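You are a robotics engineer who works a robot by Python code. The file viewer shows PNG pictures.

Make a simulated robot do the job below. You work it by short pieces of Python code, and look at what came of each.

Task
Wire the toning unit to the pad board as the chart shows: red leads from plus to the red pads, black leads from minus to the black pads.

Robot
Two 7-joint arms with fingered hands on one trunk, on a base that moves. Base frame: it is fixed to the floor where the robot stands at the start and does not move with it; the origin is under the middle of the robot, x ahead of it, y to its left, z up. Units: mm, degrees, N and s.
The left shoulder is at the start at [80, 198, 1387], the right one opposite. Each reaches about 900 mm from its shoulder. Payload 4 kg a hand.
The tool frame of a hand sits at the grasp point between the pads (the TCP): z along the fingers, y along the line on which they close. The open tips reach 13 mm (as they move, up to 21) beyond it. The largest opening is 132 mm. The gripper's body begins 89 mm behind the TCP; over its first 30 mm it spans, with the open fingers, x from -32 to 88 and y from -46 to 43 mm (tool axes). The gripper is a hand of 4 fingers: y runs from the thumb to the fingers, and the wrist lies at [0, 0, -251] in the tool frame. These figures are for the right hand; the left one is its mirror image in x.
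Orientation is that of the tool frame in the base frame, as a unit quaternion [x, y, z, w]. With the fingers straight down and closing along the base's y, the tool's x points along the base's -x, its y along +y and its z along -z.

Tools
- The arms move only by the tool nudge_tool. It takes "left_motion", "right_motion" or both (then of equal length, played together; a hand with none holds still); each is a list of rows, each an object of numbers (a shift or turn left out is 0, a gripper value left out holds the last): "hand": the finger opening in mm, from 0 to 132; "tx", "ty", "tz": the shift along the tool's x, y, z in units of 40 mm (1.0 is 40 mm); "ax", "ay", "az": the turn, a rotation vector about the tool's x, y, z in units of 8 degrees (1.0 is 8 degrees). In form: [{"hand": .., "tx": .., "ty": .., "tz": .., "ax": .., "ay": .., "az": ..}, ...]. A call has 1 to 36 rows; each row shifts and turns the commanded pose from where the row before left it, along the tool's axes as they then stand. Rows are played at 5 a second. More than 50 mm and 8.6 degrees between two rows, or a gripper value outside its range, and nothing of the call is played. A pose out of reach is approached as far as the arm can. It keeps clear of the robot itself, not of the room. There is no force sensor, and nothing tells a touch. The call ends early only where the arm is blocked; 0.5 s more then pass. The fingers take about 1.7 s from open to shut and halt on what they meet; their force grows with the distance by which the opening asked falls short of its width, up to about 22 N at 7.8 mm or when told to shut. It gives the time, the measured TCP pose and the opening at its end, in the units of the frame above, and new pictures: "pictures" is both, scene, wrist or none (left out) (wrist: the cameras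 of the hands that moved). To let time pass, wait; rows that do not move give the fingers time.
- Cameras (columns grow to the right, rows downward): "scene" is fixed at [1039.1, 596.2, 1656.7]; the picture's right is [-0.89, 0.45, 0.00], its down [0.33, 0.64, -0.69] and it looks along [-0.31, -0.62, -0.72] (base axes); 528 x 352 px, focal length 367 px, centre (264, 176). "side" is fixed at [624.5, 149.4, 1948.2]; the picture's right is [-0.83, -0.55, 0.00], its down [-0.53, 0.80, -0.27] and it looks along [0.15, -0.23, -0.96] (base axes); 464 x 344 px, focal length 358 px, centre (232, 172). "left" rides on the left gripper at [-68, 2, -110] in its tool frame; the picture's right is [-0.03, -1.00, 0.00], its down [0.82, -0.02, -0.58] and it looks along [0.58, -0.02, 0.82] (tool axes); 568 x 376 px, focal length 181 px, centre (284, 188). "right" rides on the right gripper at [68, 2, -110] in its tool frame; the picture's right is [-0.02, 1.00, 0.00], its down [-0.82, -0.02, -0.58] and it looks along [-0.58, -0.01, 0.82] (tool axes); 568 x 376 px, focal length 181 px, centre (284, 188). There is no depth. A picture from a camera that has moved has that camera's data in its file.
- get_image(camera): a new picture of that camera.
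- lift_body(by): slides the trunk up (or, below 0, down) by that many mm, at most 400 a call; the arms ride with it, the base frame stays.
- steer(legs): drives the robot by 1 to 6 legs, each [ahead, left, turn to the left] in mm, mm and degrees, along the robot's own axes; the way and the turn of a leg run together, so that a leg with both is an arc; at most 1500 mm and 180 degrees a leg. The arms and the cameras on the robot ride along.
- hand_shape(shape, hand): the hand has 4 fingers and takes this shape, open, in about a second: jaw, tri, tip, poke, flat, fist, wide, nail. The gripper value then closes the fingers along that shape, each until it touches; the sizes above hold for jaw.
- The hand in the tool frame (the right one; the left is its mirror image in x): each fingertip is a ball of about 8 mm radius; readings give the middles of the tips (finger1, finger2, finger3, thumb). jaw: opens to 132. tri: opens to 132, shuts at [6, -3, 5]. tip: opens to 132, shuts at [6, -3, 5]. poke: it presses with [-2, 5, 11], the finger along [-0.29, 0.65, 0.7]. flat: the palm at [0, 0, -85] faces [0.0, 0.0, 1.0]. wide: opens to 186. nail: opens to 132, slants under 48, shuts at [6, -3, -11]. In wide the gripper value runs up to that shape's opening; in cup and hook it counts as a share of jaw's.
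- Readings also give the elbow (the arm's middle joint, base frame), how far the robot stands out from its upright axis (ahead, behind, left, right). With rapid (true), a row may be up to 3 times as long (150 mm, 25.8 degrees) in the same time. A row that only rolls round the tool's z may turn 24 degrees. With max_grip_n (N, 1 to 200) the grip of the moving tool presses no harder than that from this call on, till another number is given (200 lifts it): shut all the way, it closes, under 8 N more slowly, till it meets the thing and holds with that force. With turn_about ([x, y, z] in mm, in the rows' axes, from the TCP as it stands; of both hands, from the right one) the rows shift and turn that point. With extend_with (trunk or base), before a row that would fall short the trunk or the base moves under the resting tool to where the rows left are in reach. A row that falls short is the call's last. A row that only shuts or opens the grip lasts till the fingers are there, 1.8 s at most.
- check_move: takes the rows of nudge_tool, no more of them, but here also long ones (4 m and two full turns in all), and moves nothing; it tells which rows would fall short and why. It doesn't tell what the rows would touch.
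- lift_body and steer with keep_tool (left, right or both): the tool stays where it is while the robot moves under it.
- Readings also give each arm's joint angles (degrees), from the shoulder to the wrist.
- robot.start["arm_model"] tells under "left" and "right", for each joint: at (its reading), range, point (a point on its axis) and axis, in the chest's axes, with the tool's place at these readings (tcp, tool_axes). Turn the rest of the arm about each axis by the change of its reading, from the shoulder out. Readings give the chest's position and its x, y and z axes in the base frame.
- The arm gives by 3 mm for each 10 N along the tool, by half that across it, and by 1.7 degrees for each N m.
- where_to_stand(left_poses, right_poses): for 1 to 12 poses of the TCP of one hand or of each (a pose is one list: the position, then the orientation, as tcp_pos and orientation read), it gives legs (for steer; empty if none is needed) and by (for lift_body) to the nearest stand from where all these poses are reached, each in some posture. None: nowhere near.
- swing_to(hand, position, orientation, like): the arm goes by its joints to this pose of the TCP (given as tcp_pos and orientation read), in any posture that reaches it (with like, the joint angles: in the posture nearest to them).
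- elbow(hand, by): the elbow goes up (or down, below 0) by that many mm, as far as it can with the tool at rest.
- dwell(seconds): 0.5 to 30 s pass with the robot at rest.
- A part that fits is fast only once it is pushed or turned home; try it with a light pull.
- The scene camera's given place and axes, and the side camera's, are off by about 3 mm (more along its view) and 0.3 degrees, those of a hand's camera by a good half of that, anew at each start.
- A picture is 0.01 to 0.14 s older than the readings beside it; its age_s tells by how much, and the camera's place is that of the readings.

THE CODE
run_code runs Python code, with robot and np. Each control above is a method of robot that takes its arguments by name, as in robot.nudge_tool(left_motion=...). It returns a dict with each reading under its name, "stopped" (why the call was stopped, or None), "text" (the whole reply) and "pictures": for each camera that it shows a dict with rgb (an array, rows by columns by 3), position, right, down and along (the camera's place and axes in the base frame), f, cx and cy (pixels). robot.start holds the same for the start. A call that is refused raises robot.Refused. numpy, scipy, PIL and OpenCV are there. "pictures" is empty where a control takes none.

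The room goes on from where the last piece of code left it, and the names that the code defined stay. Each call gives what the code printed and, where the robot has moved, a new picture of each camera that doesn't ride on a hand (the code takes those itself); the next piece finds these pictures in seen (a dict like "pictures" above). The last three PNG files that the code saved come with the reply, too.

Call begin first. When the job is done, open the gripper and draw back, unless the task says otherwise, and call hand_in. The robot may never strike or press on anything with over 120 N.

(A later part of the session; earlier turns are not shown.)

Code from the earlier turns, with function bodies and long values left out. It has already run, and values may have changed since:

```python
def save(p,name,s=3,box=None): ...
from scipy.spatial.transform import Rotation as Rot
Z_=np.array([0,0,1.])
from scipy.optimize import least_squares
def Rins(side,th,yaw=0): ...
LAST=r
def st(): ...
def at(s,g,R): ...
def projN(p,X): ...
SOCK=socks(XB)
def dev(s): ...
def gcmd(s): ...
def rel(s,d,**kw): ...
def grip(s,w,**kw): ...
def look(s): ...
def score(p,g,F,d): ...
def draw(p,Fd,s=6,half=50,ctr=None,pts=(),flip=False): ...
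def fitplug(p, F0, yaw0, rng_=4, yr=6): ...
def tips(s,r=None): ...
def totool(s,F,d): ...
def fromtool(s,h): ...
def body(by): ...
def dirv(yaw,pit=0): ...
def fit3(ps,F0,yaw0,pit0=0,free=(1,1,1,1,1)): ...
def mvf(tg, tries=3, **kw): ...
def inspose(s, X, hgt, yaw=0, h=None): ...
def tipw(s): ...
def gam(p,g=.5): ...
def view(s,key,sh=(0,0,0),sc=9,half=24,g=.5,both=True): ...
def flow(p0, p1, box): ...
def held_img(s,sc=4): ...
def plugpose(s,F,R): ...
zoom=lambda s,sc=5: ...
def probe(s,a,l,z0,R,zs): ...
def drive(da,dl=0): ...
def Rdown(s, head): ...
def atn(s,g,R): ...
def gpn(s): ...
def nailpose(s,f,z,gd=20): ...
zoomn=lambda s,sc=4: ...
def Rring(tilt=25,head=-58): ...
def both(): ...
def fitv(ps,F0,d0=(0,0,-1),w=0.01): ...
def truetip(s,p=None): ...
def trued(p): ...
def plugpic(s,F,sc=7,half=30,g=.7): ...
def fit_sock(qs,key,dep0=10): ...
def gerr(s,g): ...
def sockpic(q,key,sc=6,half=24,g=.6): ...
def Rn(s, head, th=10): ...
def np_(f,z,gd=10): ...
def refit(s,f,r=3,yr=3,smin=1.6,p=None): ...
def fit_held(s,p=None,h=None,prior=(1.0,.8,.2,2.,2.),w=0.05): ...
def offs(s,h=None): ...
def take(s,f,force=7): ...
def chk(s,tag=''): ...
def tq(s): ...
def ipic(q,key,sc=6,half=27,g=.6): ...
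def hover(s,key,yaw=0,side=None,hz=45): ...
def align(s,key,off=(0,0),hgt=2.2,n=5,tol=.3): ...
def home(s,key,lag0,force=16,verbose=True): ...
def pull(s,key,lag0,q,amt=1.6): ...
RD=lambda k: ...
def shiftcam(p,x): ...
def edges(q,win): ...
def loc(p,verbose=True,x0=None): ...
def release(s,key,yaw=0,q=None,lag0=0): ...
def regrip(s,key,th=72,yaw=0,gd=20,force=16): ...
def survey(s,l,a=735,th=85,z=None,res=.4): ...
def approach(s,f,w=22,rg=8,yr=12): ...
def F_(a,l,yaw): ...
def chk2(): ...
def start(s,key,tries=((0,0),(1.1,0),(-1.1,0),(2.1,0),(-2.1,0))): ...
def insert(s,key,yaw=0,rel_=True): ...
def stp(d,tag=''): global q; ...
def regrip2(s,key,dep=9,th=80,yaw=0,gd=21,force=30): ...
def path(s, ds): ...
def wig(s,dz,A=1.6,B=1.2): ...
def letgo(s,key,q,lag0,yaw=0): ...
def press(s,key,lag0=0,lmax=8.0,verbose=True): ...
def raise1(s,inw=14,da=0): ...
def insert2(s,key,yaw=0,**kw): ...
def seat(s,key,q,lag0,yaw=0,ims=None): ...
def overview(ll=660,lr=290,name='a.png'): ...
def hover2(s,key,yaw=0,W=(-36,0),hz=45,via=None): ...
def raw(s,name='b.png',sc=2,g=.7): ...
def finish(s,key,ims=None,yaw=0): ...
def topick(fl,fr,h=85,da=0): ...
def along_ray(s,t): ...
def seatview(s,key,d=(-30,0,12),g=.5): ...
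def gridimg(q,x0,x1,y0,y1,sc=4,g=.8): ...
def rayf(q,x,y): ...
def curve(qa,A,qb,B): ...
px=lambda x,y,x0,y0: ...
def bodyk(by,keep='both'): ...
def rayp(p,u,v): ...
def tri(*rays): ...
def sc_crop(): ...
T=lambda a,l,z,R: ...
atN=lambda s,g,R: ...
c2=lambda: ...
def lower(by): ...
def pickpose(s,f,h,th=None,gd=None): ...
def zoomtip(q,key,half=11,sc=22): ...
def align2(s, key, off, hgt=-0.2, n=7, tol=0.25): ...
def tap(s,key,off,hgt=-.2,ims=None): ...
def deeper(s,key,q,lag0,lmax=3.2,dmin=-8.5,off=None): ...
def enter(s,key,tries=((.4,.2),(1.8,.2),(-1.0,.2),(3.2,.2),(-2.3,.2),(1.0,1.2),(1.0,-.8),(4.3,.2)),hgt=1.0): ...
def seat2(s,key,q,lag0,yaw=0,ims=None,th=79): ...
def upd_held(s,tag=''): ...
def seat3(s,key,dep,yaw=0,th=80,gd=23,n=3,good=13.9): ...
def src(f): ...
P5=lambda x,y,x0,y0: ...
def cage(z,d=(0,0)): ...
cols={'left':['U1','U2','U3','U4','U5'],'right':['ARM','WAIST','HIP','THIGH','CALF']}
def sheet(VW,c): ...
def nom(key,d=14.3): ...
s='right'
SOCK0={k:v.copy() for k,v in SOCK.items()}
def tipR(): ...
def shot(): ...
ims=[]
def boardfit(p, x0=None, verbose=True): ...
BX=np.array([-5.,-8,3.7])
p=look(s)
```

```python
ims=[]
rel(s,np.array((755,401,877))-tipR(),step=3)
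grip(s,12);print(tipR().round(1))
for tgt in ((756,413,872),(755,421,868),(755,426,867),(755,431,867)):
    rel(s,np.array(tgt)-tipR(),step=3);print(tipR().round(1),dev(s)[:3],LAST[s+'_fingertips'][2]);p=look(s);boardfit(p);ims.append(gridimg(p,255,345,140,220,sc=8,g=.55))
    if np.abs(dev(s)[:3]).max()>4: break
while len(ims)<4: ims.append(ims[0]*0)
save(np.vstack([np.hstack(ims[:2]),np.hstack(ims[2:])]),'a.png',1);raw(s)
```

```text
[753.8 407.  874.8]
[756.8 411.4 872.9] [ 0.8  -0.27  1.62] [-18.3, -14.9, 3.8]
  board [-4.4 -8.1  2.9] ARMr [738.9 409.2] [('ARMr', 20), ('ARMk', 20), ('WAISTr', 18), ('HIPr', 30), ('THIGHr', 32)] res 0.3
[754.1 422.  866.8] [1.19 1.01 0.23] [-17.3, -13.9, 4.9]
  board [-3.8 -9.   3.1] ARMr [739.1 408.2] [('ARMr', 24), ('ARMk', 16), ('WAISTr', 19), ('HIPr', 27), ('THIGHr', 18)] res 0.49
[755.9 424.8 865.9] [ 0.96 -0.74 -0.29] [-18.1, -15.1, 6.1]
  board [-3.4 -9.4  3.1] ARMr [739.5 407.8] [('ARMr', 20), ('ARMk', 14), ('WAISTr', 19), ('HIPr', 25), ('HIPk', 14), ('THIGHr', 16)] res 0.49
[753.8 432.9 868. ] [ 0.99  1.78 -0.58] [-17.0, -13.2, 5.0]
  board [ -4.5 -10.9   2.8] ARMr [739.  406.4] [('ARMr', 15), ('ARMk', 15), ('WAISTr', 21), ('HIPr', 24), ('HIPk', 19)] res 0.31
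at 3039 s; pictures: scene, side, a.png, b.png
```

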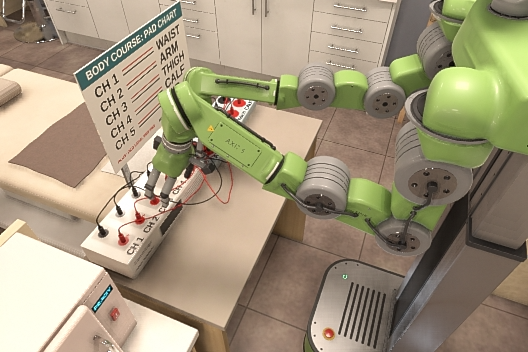

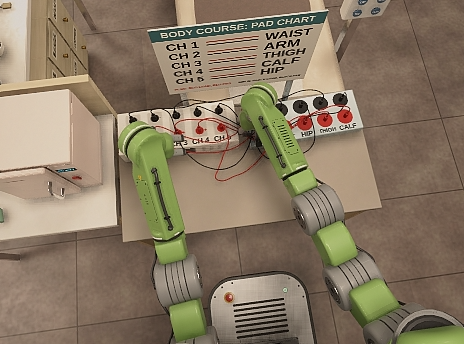

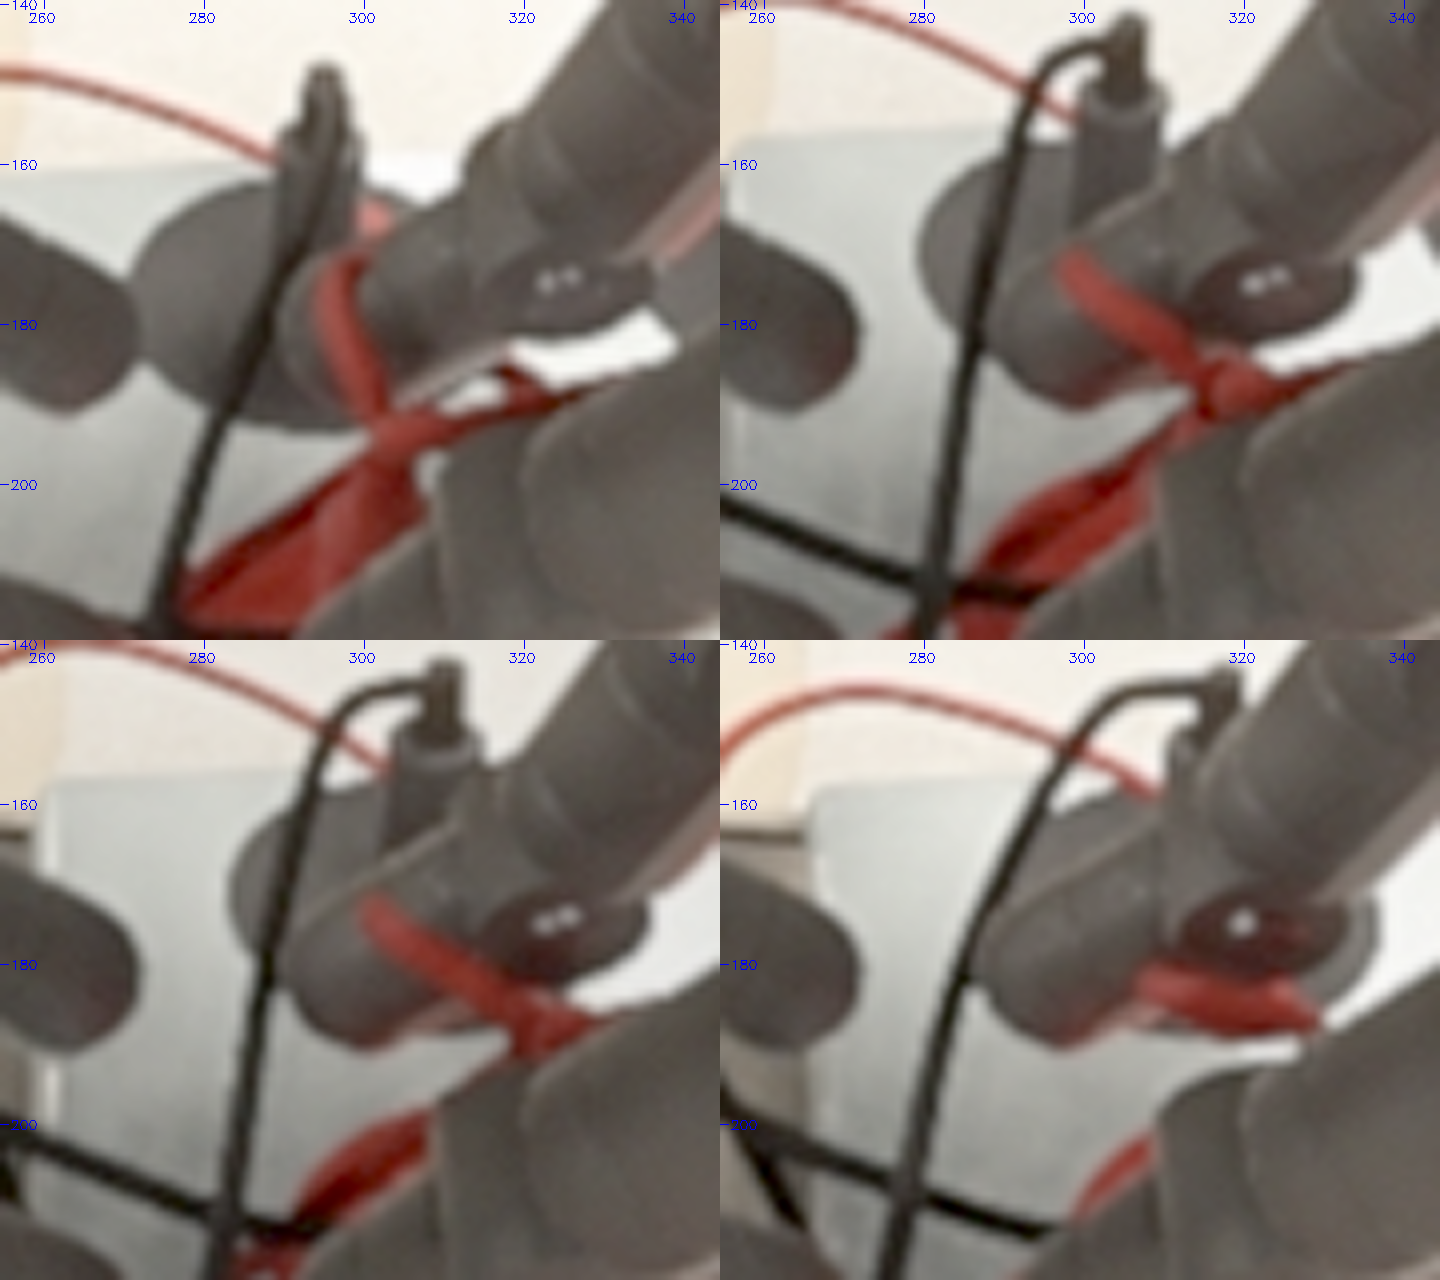

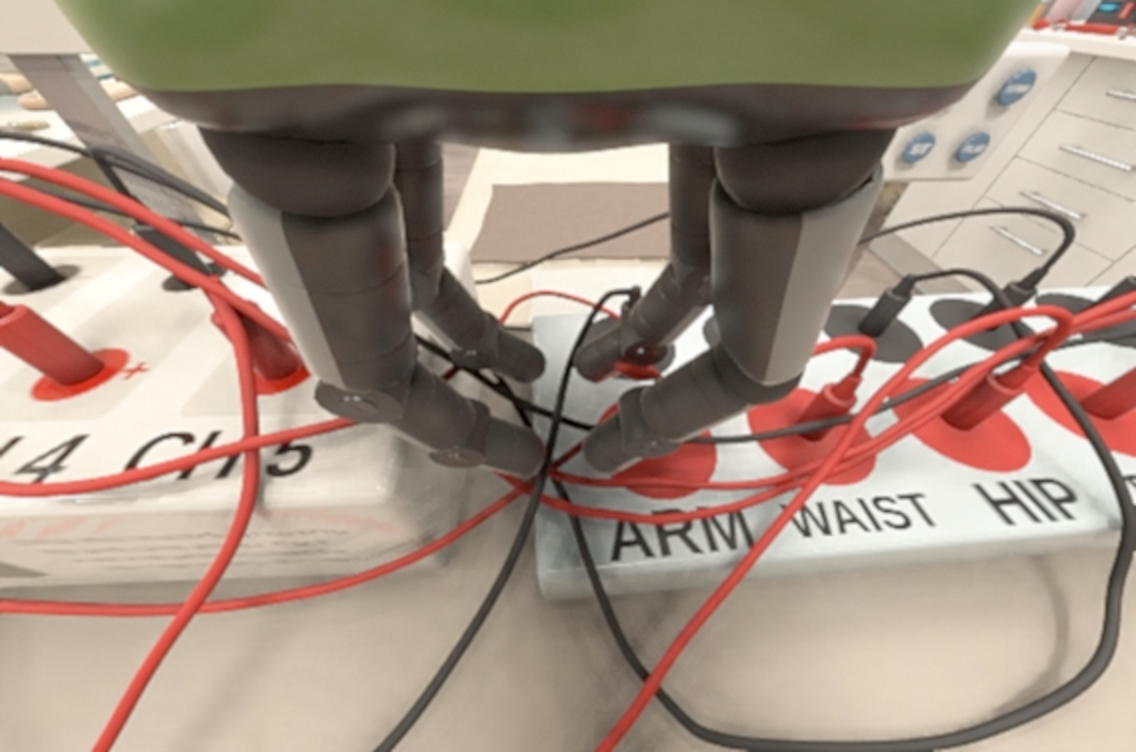

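```python
ims=[]
for tgt in ((757,434,872),(760,436,874),(763,437,875)):
    rel(s,np.array(tgt)-tipR(),step=3);print(tipR().round(1),dev(s)[:3],LAST[s+'_fingertips'][2]);p=look(s);boardfit(p);ims.append(gridimg(p,265,355,140,220,sc=8,g=.55))
    if np.abs(dev(s)[:3]).max()>4: break
while len(ims)<4: ims.append(ims[0]*0)
save(np.vstack([np.hstack(ims[:2]),np.hstack(ims[2:])]),'a.png',1);raw(s)
```

```text
[758.7 433.4 871.8] [-0.22  0.54 -0.52] [-18.7, -13.8, 5.4]
  board [-3.2 -9.8  2.8] ARMr [740.3 407.6] [('ARMr', 15), ('WAISTr', 22), ('HIPr', 22), ('HIPk', 24)] res 0.29
[759.6 435.5 873.4] [ 0.53 -0.65  0.08] [-18.2, -14.3, 5.9]
  board [-3.9 -9.1  3. ] ARMr [739.3 408.2] [('ARMr', 18), ('WAISTr', 27), ('HIPr', 26), ('HIPk', 30)] res 0.38
[763.  437.7 876.1] [-1.    0.04  0.43] [-18.3, -13.6, 4.8]
  board [-3.6 -8.7  3. ] ARMr [739.5 408.6] [('ARMr', 20), ('WAISTr', 23), ('WAISTk', 15), ('HIPr', 29), ('HIPk', 34)] res 0.39
at 3042 s; pictures: scene, side, a.png, b.png
```

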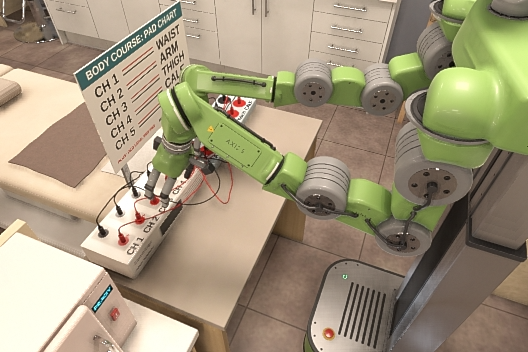

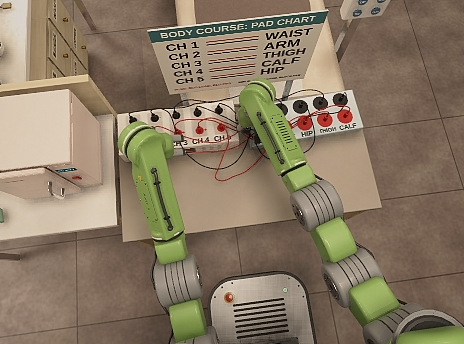

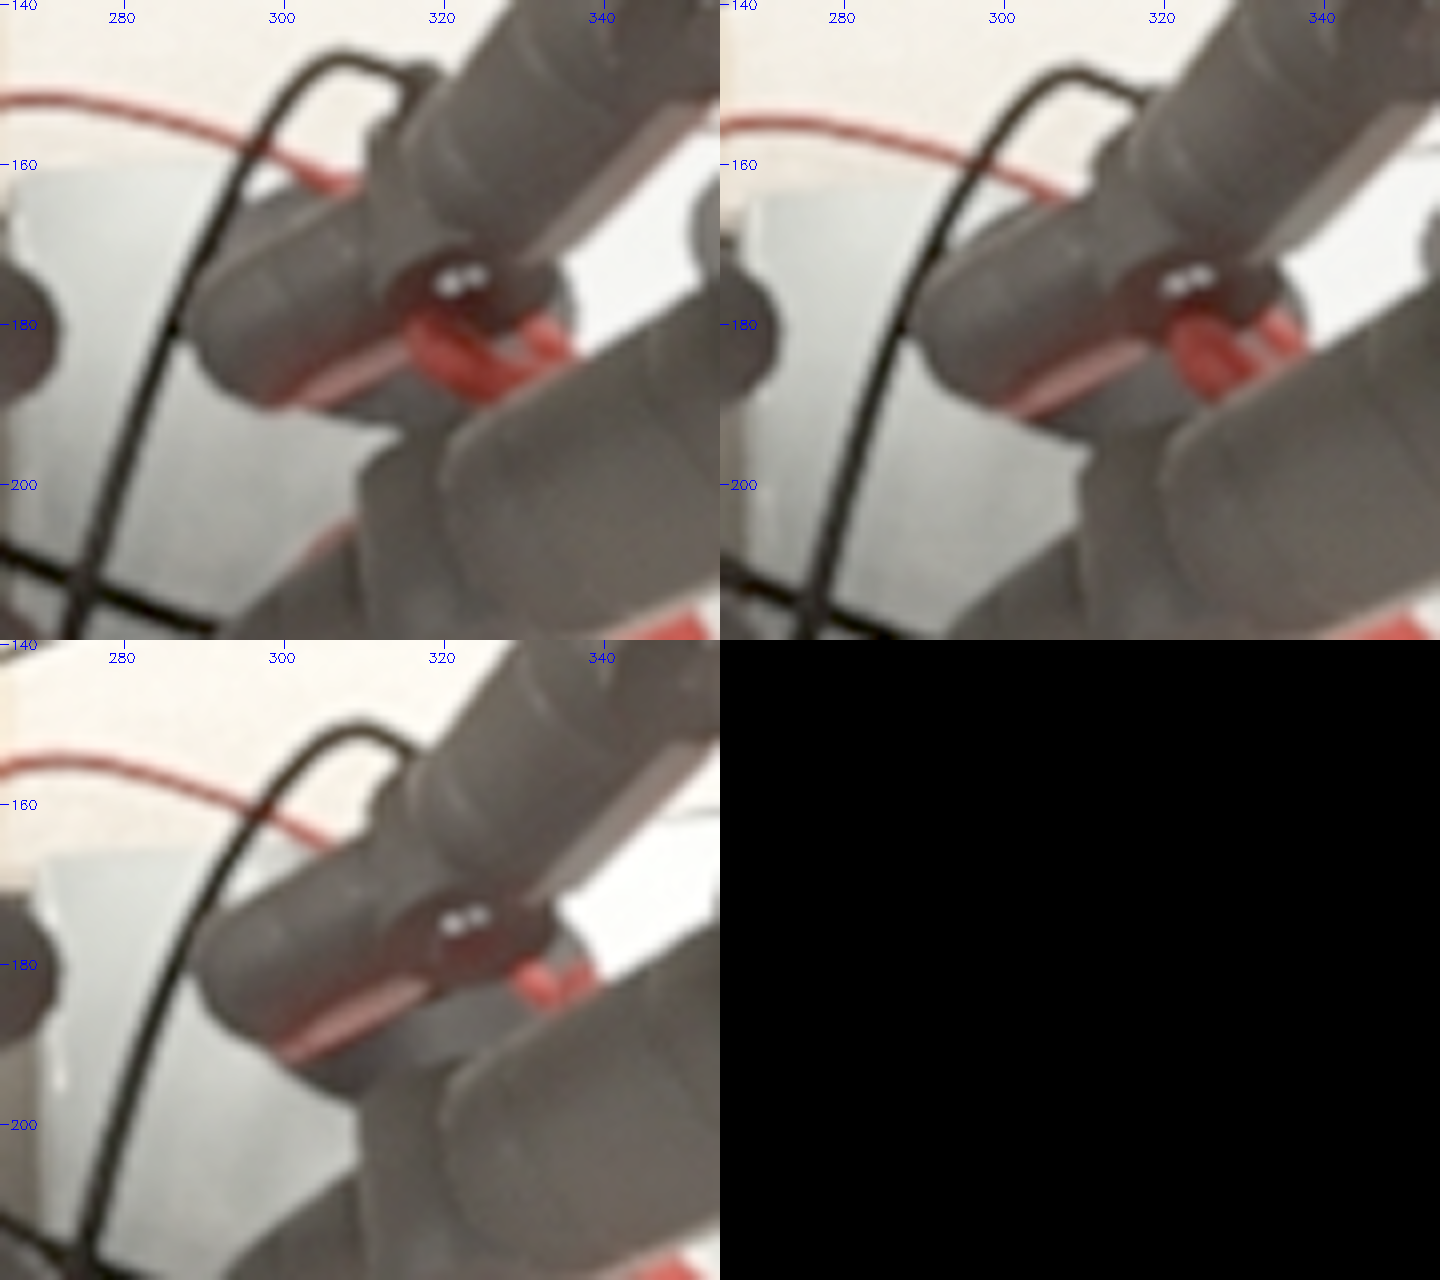

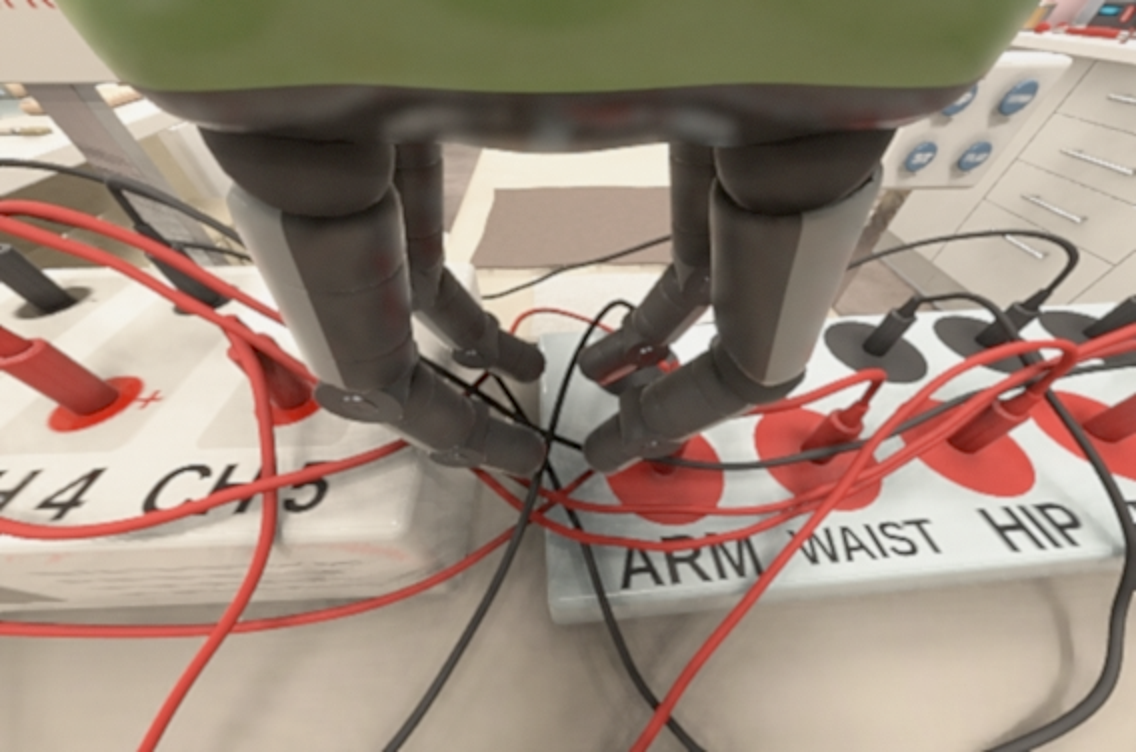

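```python
ims=[]
for i,d in enumerate(([0,0,8],[0,0,10],[0,-4,14],[0,-8,22])):
    rel(s,d,step=4)
    if i==1: grip(s,26)
    print(tipR().round(1),dev(s)[:3]);p=look(s);ims.append(gridimg(p,235,385,135,265,sc=5,g=.6))
    if dev(s)[2]<-2.8: break
while len(ims)<4: ims.append(ims[0]*0)
save(np.vstack([np.hstack(ims[:2]),np.hstack(ims[2:])]),'a.png',1);raw(s)
```

```text
[763.  437.7 884.1] [-0.32  0.37  2.13]
[762.7 431.  893.7] [ 0.26  0.27 -0.77]
[762.9 426.  906.5] [-0.45  1.17 -0.27]
[762.9 418.  928.5] [-0.47  1.37  1.23]
at 3047 s; pictures: scene, side, a.png, b.png
```

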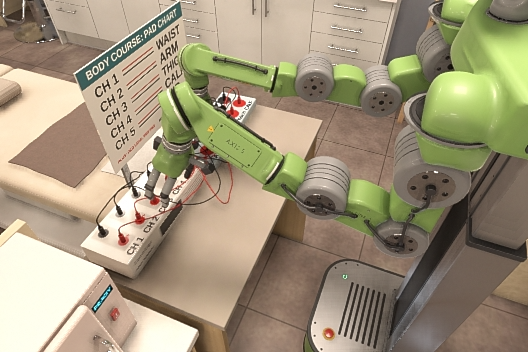

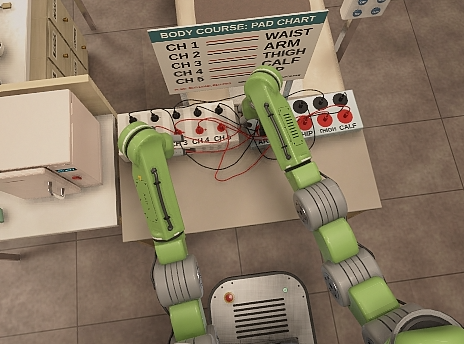

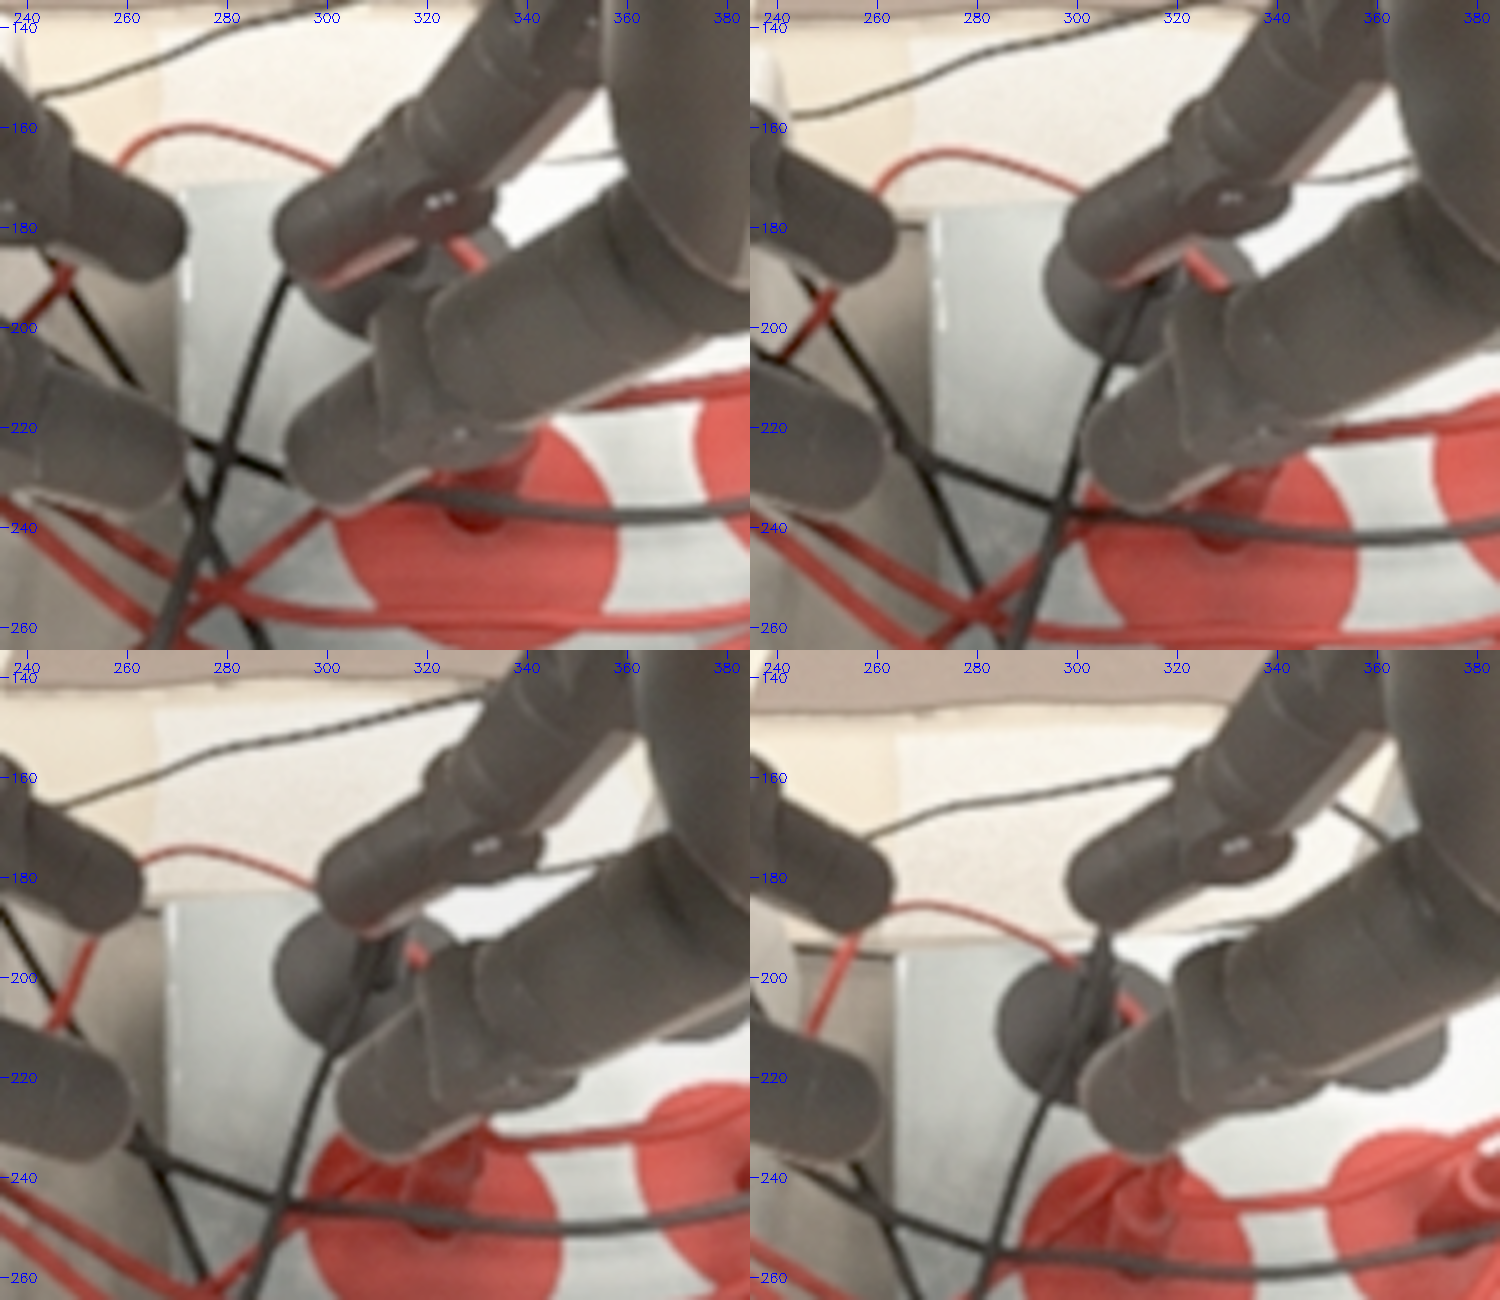

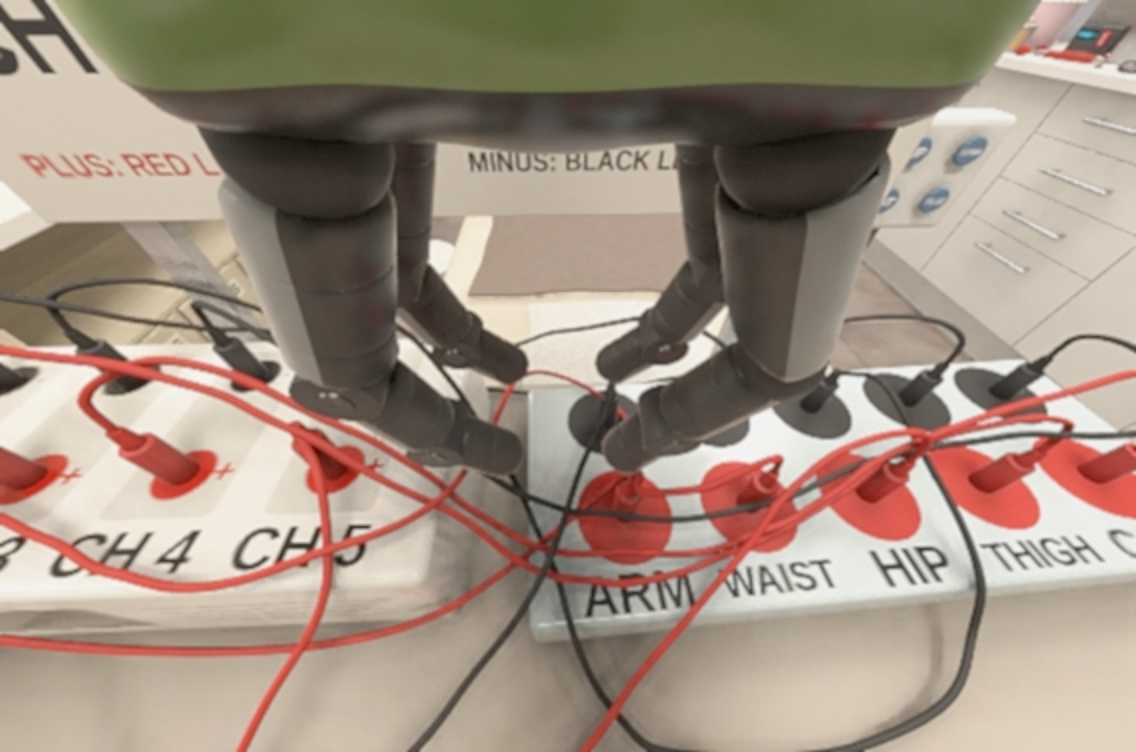

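```python
rel(s,[0,-10,45],step=12);grip(s,100)
xs=[]
for l in (400,330,260,190):
    mvf({s:at(s,[790,l,985],Rins(s,80))},step=16,k=.3);p=look(s)
    pc=shiftcam(p,np.r_[p['tcpc']-p['tcp'],0,0,0]);xs.append(boardfit(pc).copy())
BX[:]=np.mean(xs,0);print(BX)
C0=np.array([781.,279,0]);Rz=Rot.from_euler('z',BX[2],degrees=True)
for k in SOCK0:
    if not k.startswith('U'): SOCK[k]=C0+Rz.apply(SOCK0[k]-C0)+[BX[0],BX[1],0]
V2=[]
mvf({s:at(s,[770,130,985],Rins(s,48))},step=14,astep=5,k=.3)
for l in [130,165,200,235,270,305,340,375,410]:
    mvf({s:at(s,[766,l,978 if l<390 else 985],Rins(s,48))},step=16,k=.3)
    try: V2.append((l,tq(s)))
    except Exception as e: print(l,e)
raw(s,'c.png')
for c,nmf in (('r','a.png'),('k','b.png')):
    r1=[];r2=[]
    for nm in cols['right']:
        key=nm+c;vs=[q for l,q in V2 if abs(l-SOCK[key][1])<75];q=min(V2,key=lambda v:abs(v[0]-SOCK[key][1]))[1]
        x,Fd=fit_sock(vs,key);print(key,x.round(1),[float(round(fit_sock([v],key)[0][0],1)) for v in vs])
        ctr=projN(q,SOCK[key]+Z_*16)
        r1.append(draw(gam(q,.7),[],6,26,ctr=ctr,flip=True));r2.append(draw(gam(q,.7),[nom(key)],6,26,ctr=ctr,flip=True))
    save(np.vstack([np.hstack(r1),np.hstack(r2)]),nmf,1)
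```

```text
board [-3.7 -9.7  2.8] ARMr [739.9 407.7] [('ARMr', 32), ('ARMk', 35), ('WAISTr', 33), ('WAISTk', 40), ('HIPr', 33)] res 0.61
  board [-3.4 -8.1  2.9] ARMr [739.8 409.2] [('ARMr', 31), ('ARMk', 33), ('WAISTr', 32), ('WAISTk', 40), ('HIPr', 31), ('HIPk', 40), ('THIGHr', 29)] res 0.4
  board [ -3.8 -10.    2.7] ARMr [740.1 407.5] [('ARMr', 28), ('WAISTr', 30), ('WAISTk', 40), ('HIPr', 31), ('HIPk', 40), ('THIGHr', 36), ('THIGHk', 30), ('CALFr', 38)] res 0.43
  board [ -3.  -10.    2.7] ARMr [740.8 407.5] [('WAISTr', 30), ('HIPr', 26), ('HIPk', 37), ('THIGHr', 37), ('THIGHk', 33), ('CALFr', 38), ('CALFk', 32)] res 0.5
[-3.47 -9.44  2.8 ]
ARMr [ 8.3 -1.8 -2.1] [14.4, 4.0, 7.1]
WAISTr [13.8 -0.4 -0.5] [12.9, 13.1, 13.4, 14.2, 14.4]
HIPr [14.2 -0.1 -0.8] [12.8, 13.7, 13.9, 14.3, 14.3]
THIGHr [14.3 -0.2 -0.2] [13.3, 13.2, 13.2, 14.6, 14.3]
CALFr [14.5  0.4 -0.1] [13.4, 14.6, 14.3]
ARMk [13.4 -0.1 -0.5] [13.2, 13.9, 13.0]
WAISTk [13.9 -0.1 -0.5] [14.9, 13.1, 12.7, 13.4, 13.5]
HIPk [14.3  0.1 -0.6] [15.4, 13.6, 13.2, 13.4, 14.0]
THIGHk [15.3 -0.6  0.2] [14.2, 16.1, 16.0, 16.2, 16.7]
CALFk [13.9 -0.3 -1.2] [13.2, 14.0, 13.7]
at 3068 s; pictures: scene, side, c.png, a.png, b.png
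```

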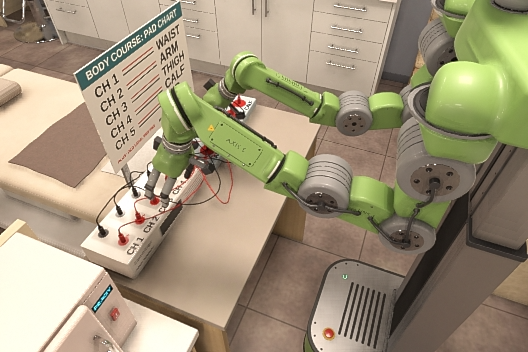

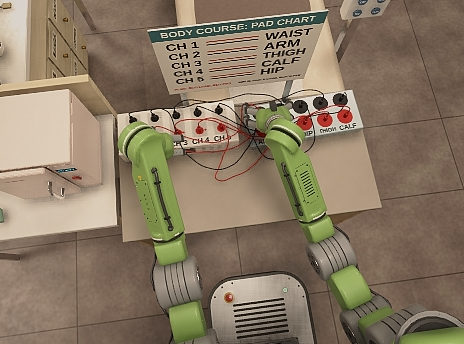

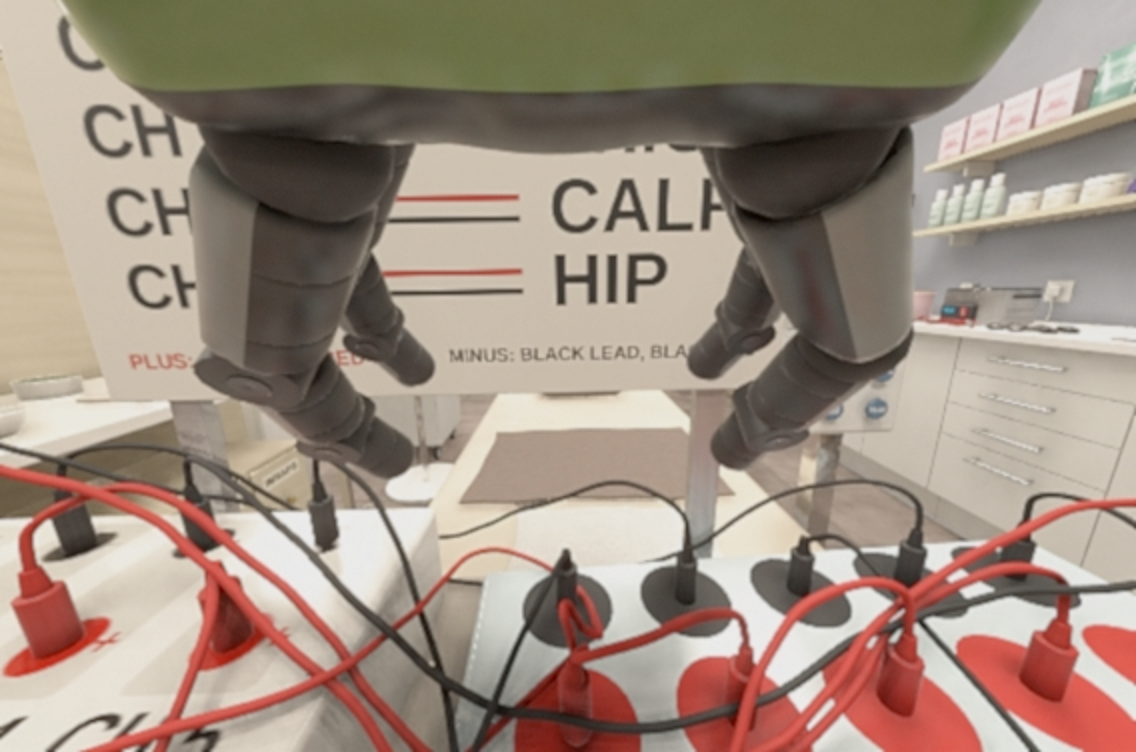

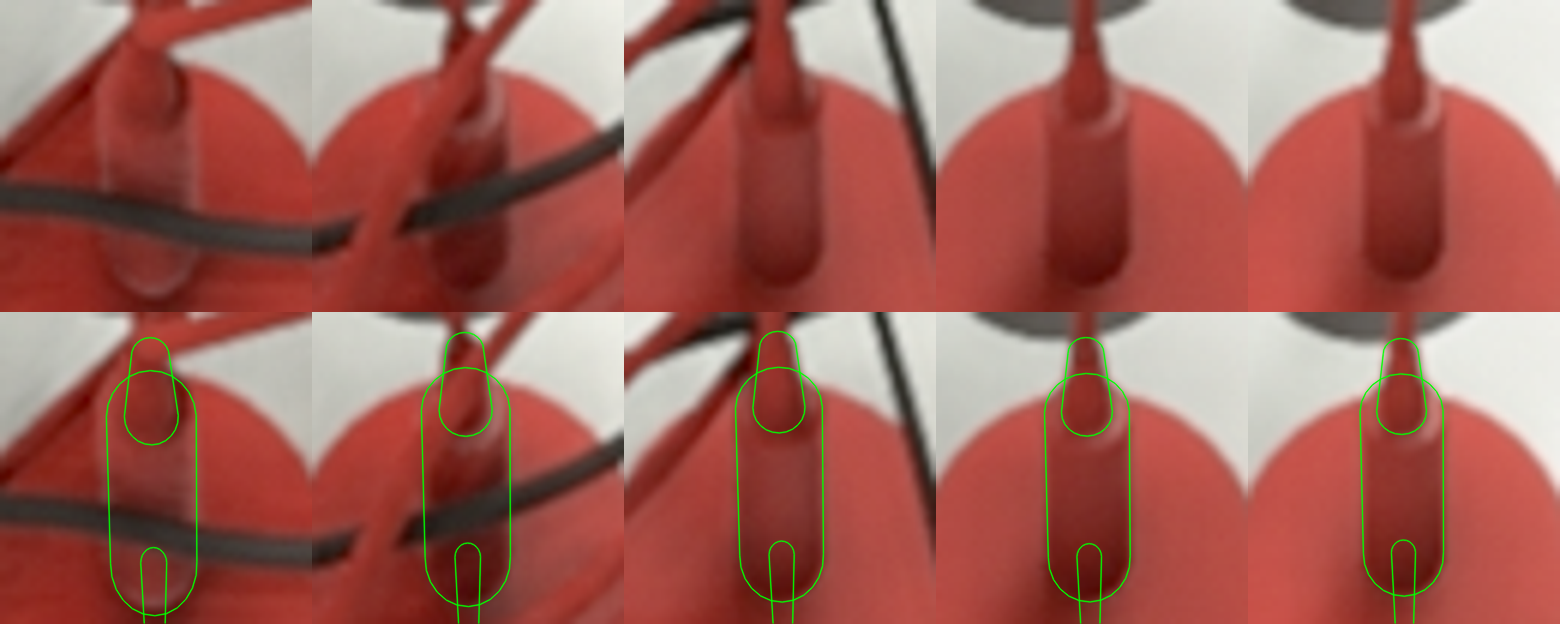

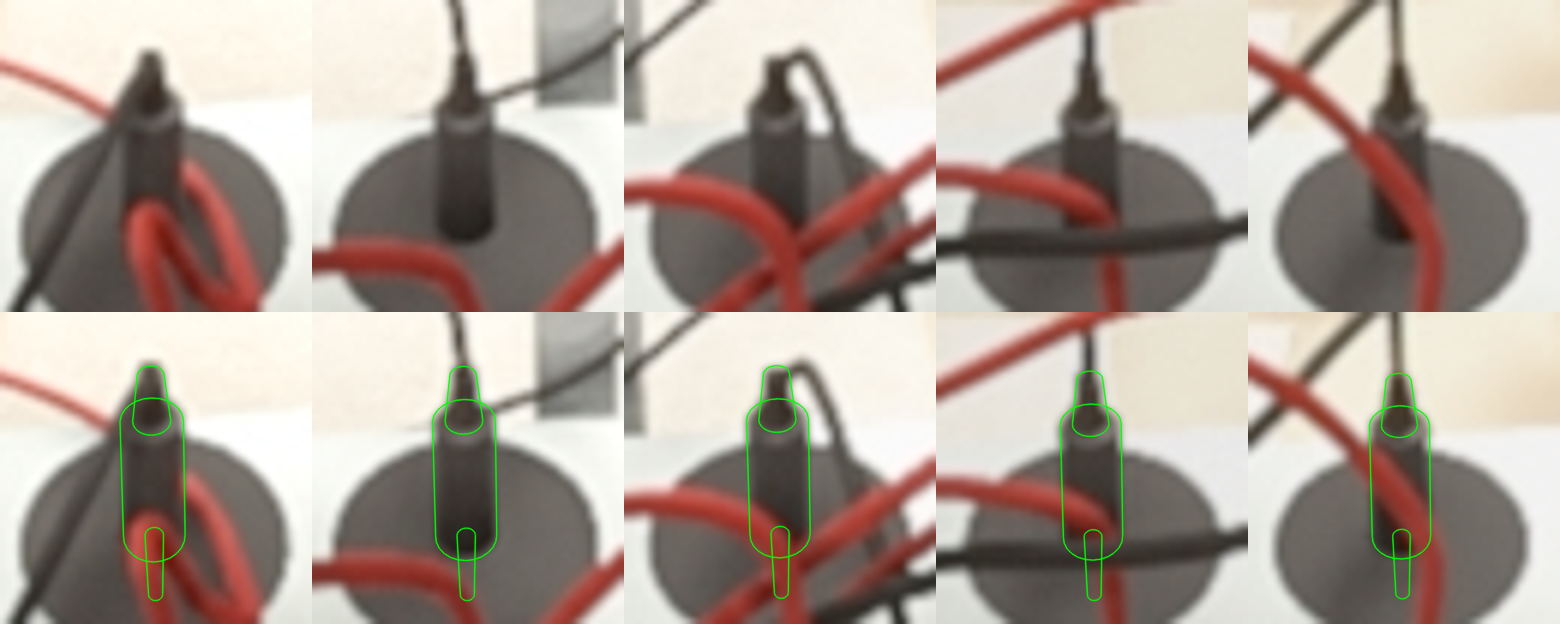

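```python
mvf({'right':at('right',[720,330,1000],Rins('right',55))},step=16,k=.3)
mvf({'right':at('right',[660,130,1000],Rins('right',70))},step=20,k=.3)
s='left';V3=[]
mvf({s:at(s,[740,560,1020],Rins(s,55))},step=18,astep=5,k=.3,hand=80)
for l,a,z in [(470,750,995),(440,745,975),(409,742,965),(375,742,965),(345,742,965)]:
    mvf({s:at(s,[a,l,z],Rins(s,50))},step=16,k=.3)
    try: V3.append((l,tq(s)))
    except Exception as e: print(l,e)
r1=[];r2=[]
for key in ('ARMr','WAISTr','ARMk','WAISTk'):
    vs=[q for l,q in V3];x,Fd=fit_sock(vs,key);print(key,x.round(1),[float(round(fit_sock([v],key)[0][0],1)) for v in vs])
for l,q in V3:
    ctr=projN(q,SOCK['ARMr']+Z_*18)
    r1.append(draw(gam(q,.8),[],6,26,ctr=ctr,flip=True));r2.append(draw(gam(q,.8),[nom('ARMr')],6,26,ctr=ctr,flip=True))
save(np.vstack([np.hstack(r1),np.hstack(r2)]),'a.png',1);save(gam(V3[2][1],.8)['rgb'][::-1,::-1][200:,150:420],'b.png',4.5);st()
```

```text
ARMr [11.6 -1.5 -0.1] [12.2, 14.6, 12.2, 13.1, 11.2]
WAISTr [14.3 -0.3  0.8] [14.4, 13.9, 14.2, 14.2, 14.0]
ARMk [13.8 -0.2  0.6] [13.1, 12.9, 13.8, 13.9, 14.1]
WAISTk [14.1  0.   0.2] [14.3, 13.2, 14.2, 13.8, 14.6]
left [724.83 343.93 956.2 ] z [0.64, 0.0, -0.76] w 80.2 q [-37.1, 21.5, 58.8, 25.4, 1.3, -87.2, -26.6] elb [ 316.62  528.39 1103.3 ]
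right [642.52 126.23 999.1 ] z [0.34, 0.0, -0.94] w 97.3 q [18.9, 0.3, 82.3, 40.9, 54.6, -131.6, -58.3] elb [ 293.45  221.12 1097.  ]
chest [  55.53  471.93 1253.1 ] t 3080.7
at 3081 s; pictures: scene, side, a.png, b.png
```

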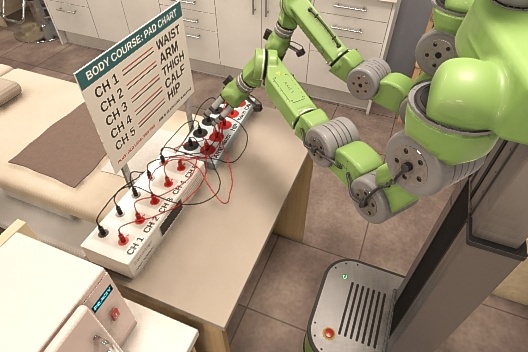

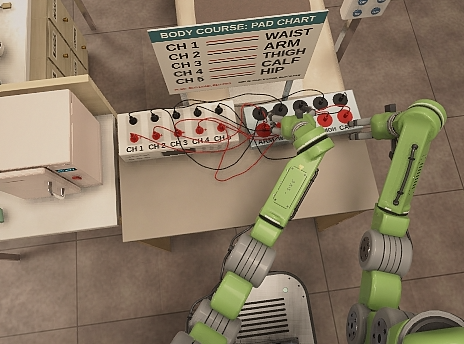

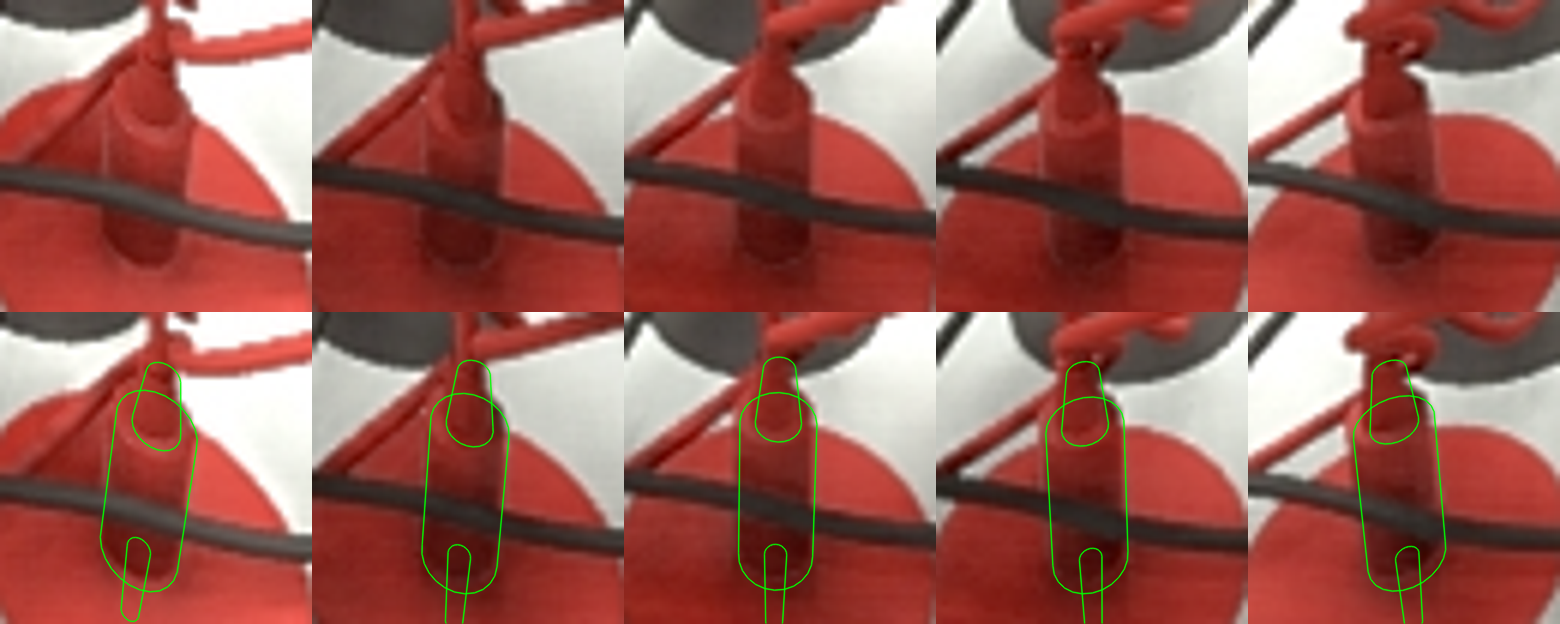

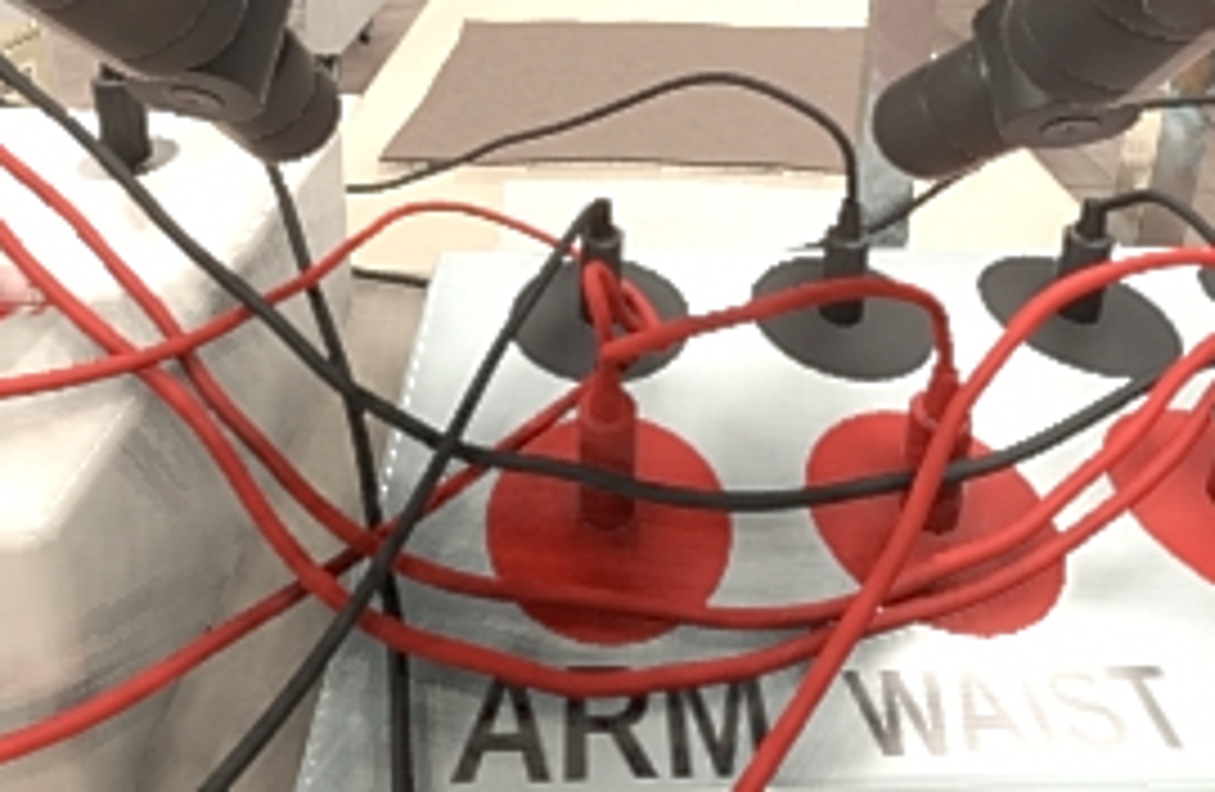

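```python
qa=V3[2][1]
mvf({s:at(s,[760,409,975],Rins(s,60))},step=14,k=.3)
mvf({s:at(s,[800,409,950],Rins(s,72))},step=12,k=.3)
qb=tq(s);print(qa['position'],qb['position'],SOCK['ARMr'])
save(gridimg(qa,220,380,240,360,sc=7,g=.7),'a.png',1);save(gridimg(qb,200,380,215,355,sc=7,g=.7),'b.png',1);st()
```

```text
[601.19 409.27 996.89] [ 683.46  408.19 1033.54] [740.15 407.96 833.66]
left [781.35 408.49 949.9 ] z [0.31, -0.0, -0.95] w 80.2 q [-24.4, 62.5, 24.8, 7.8, 20.9, -94.4, -36.7] elb [ 424.03  535.19 1202.5 ]
right [641.93 126.62 999.6 ] z [0.34, -0.0, -0.94] w 97.3 q [19.0, 0.0, 84.0, 39.2, 54.4, -131.2, -58.6] elb [ 288.91  218.04 1102.  ]
chest [  55.88  472.02 1249.1 ] t 3083.4
at 3083 s; pictures: scene, side, a.png, b.png
```

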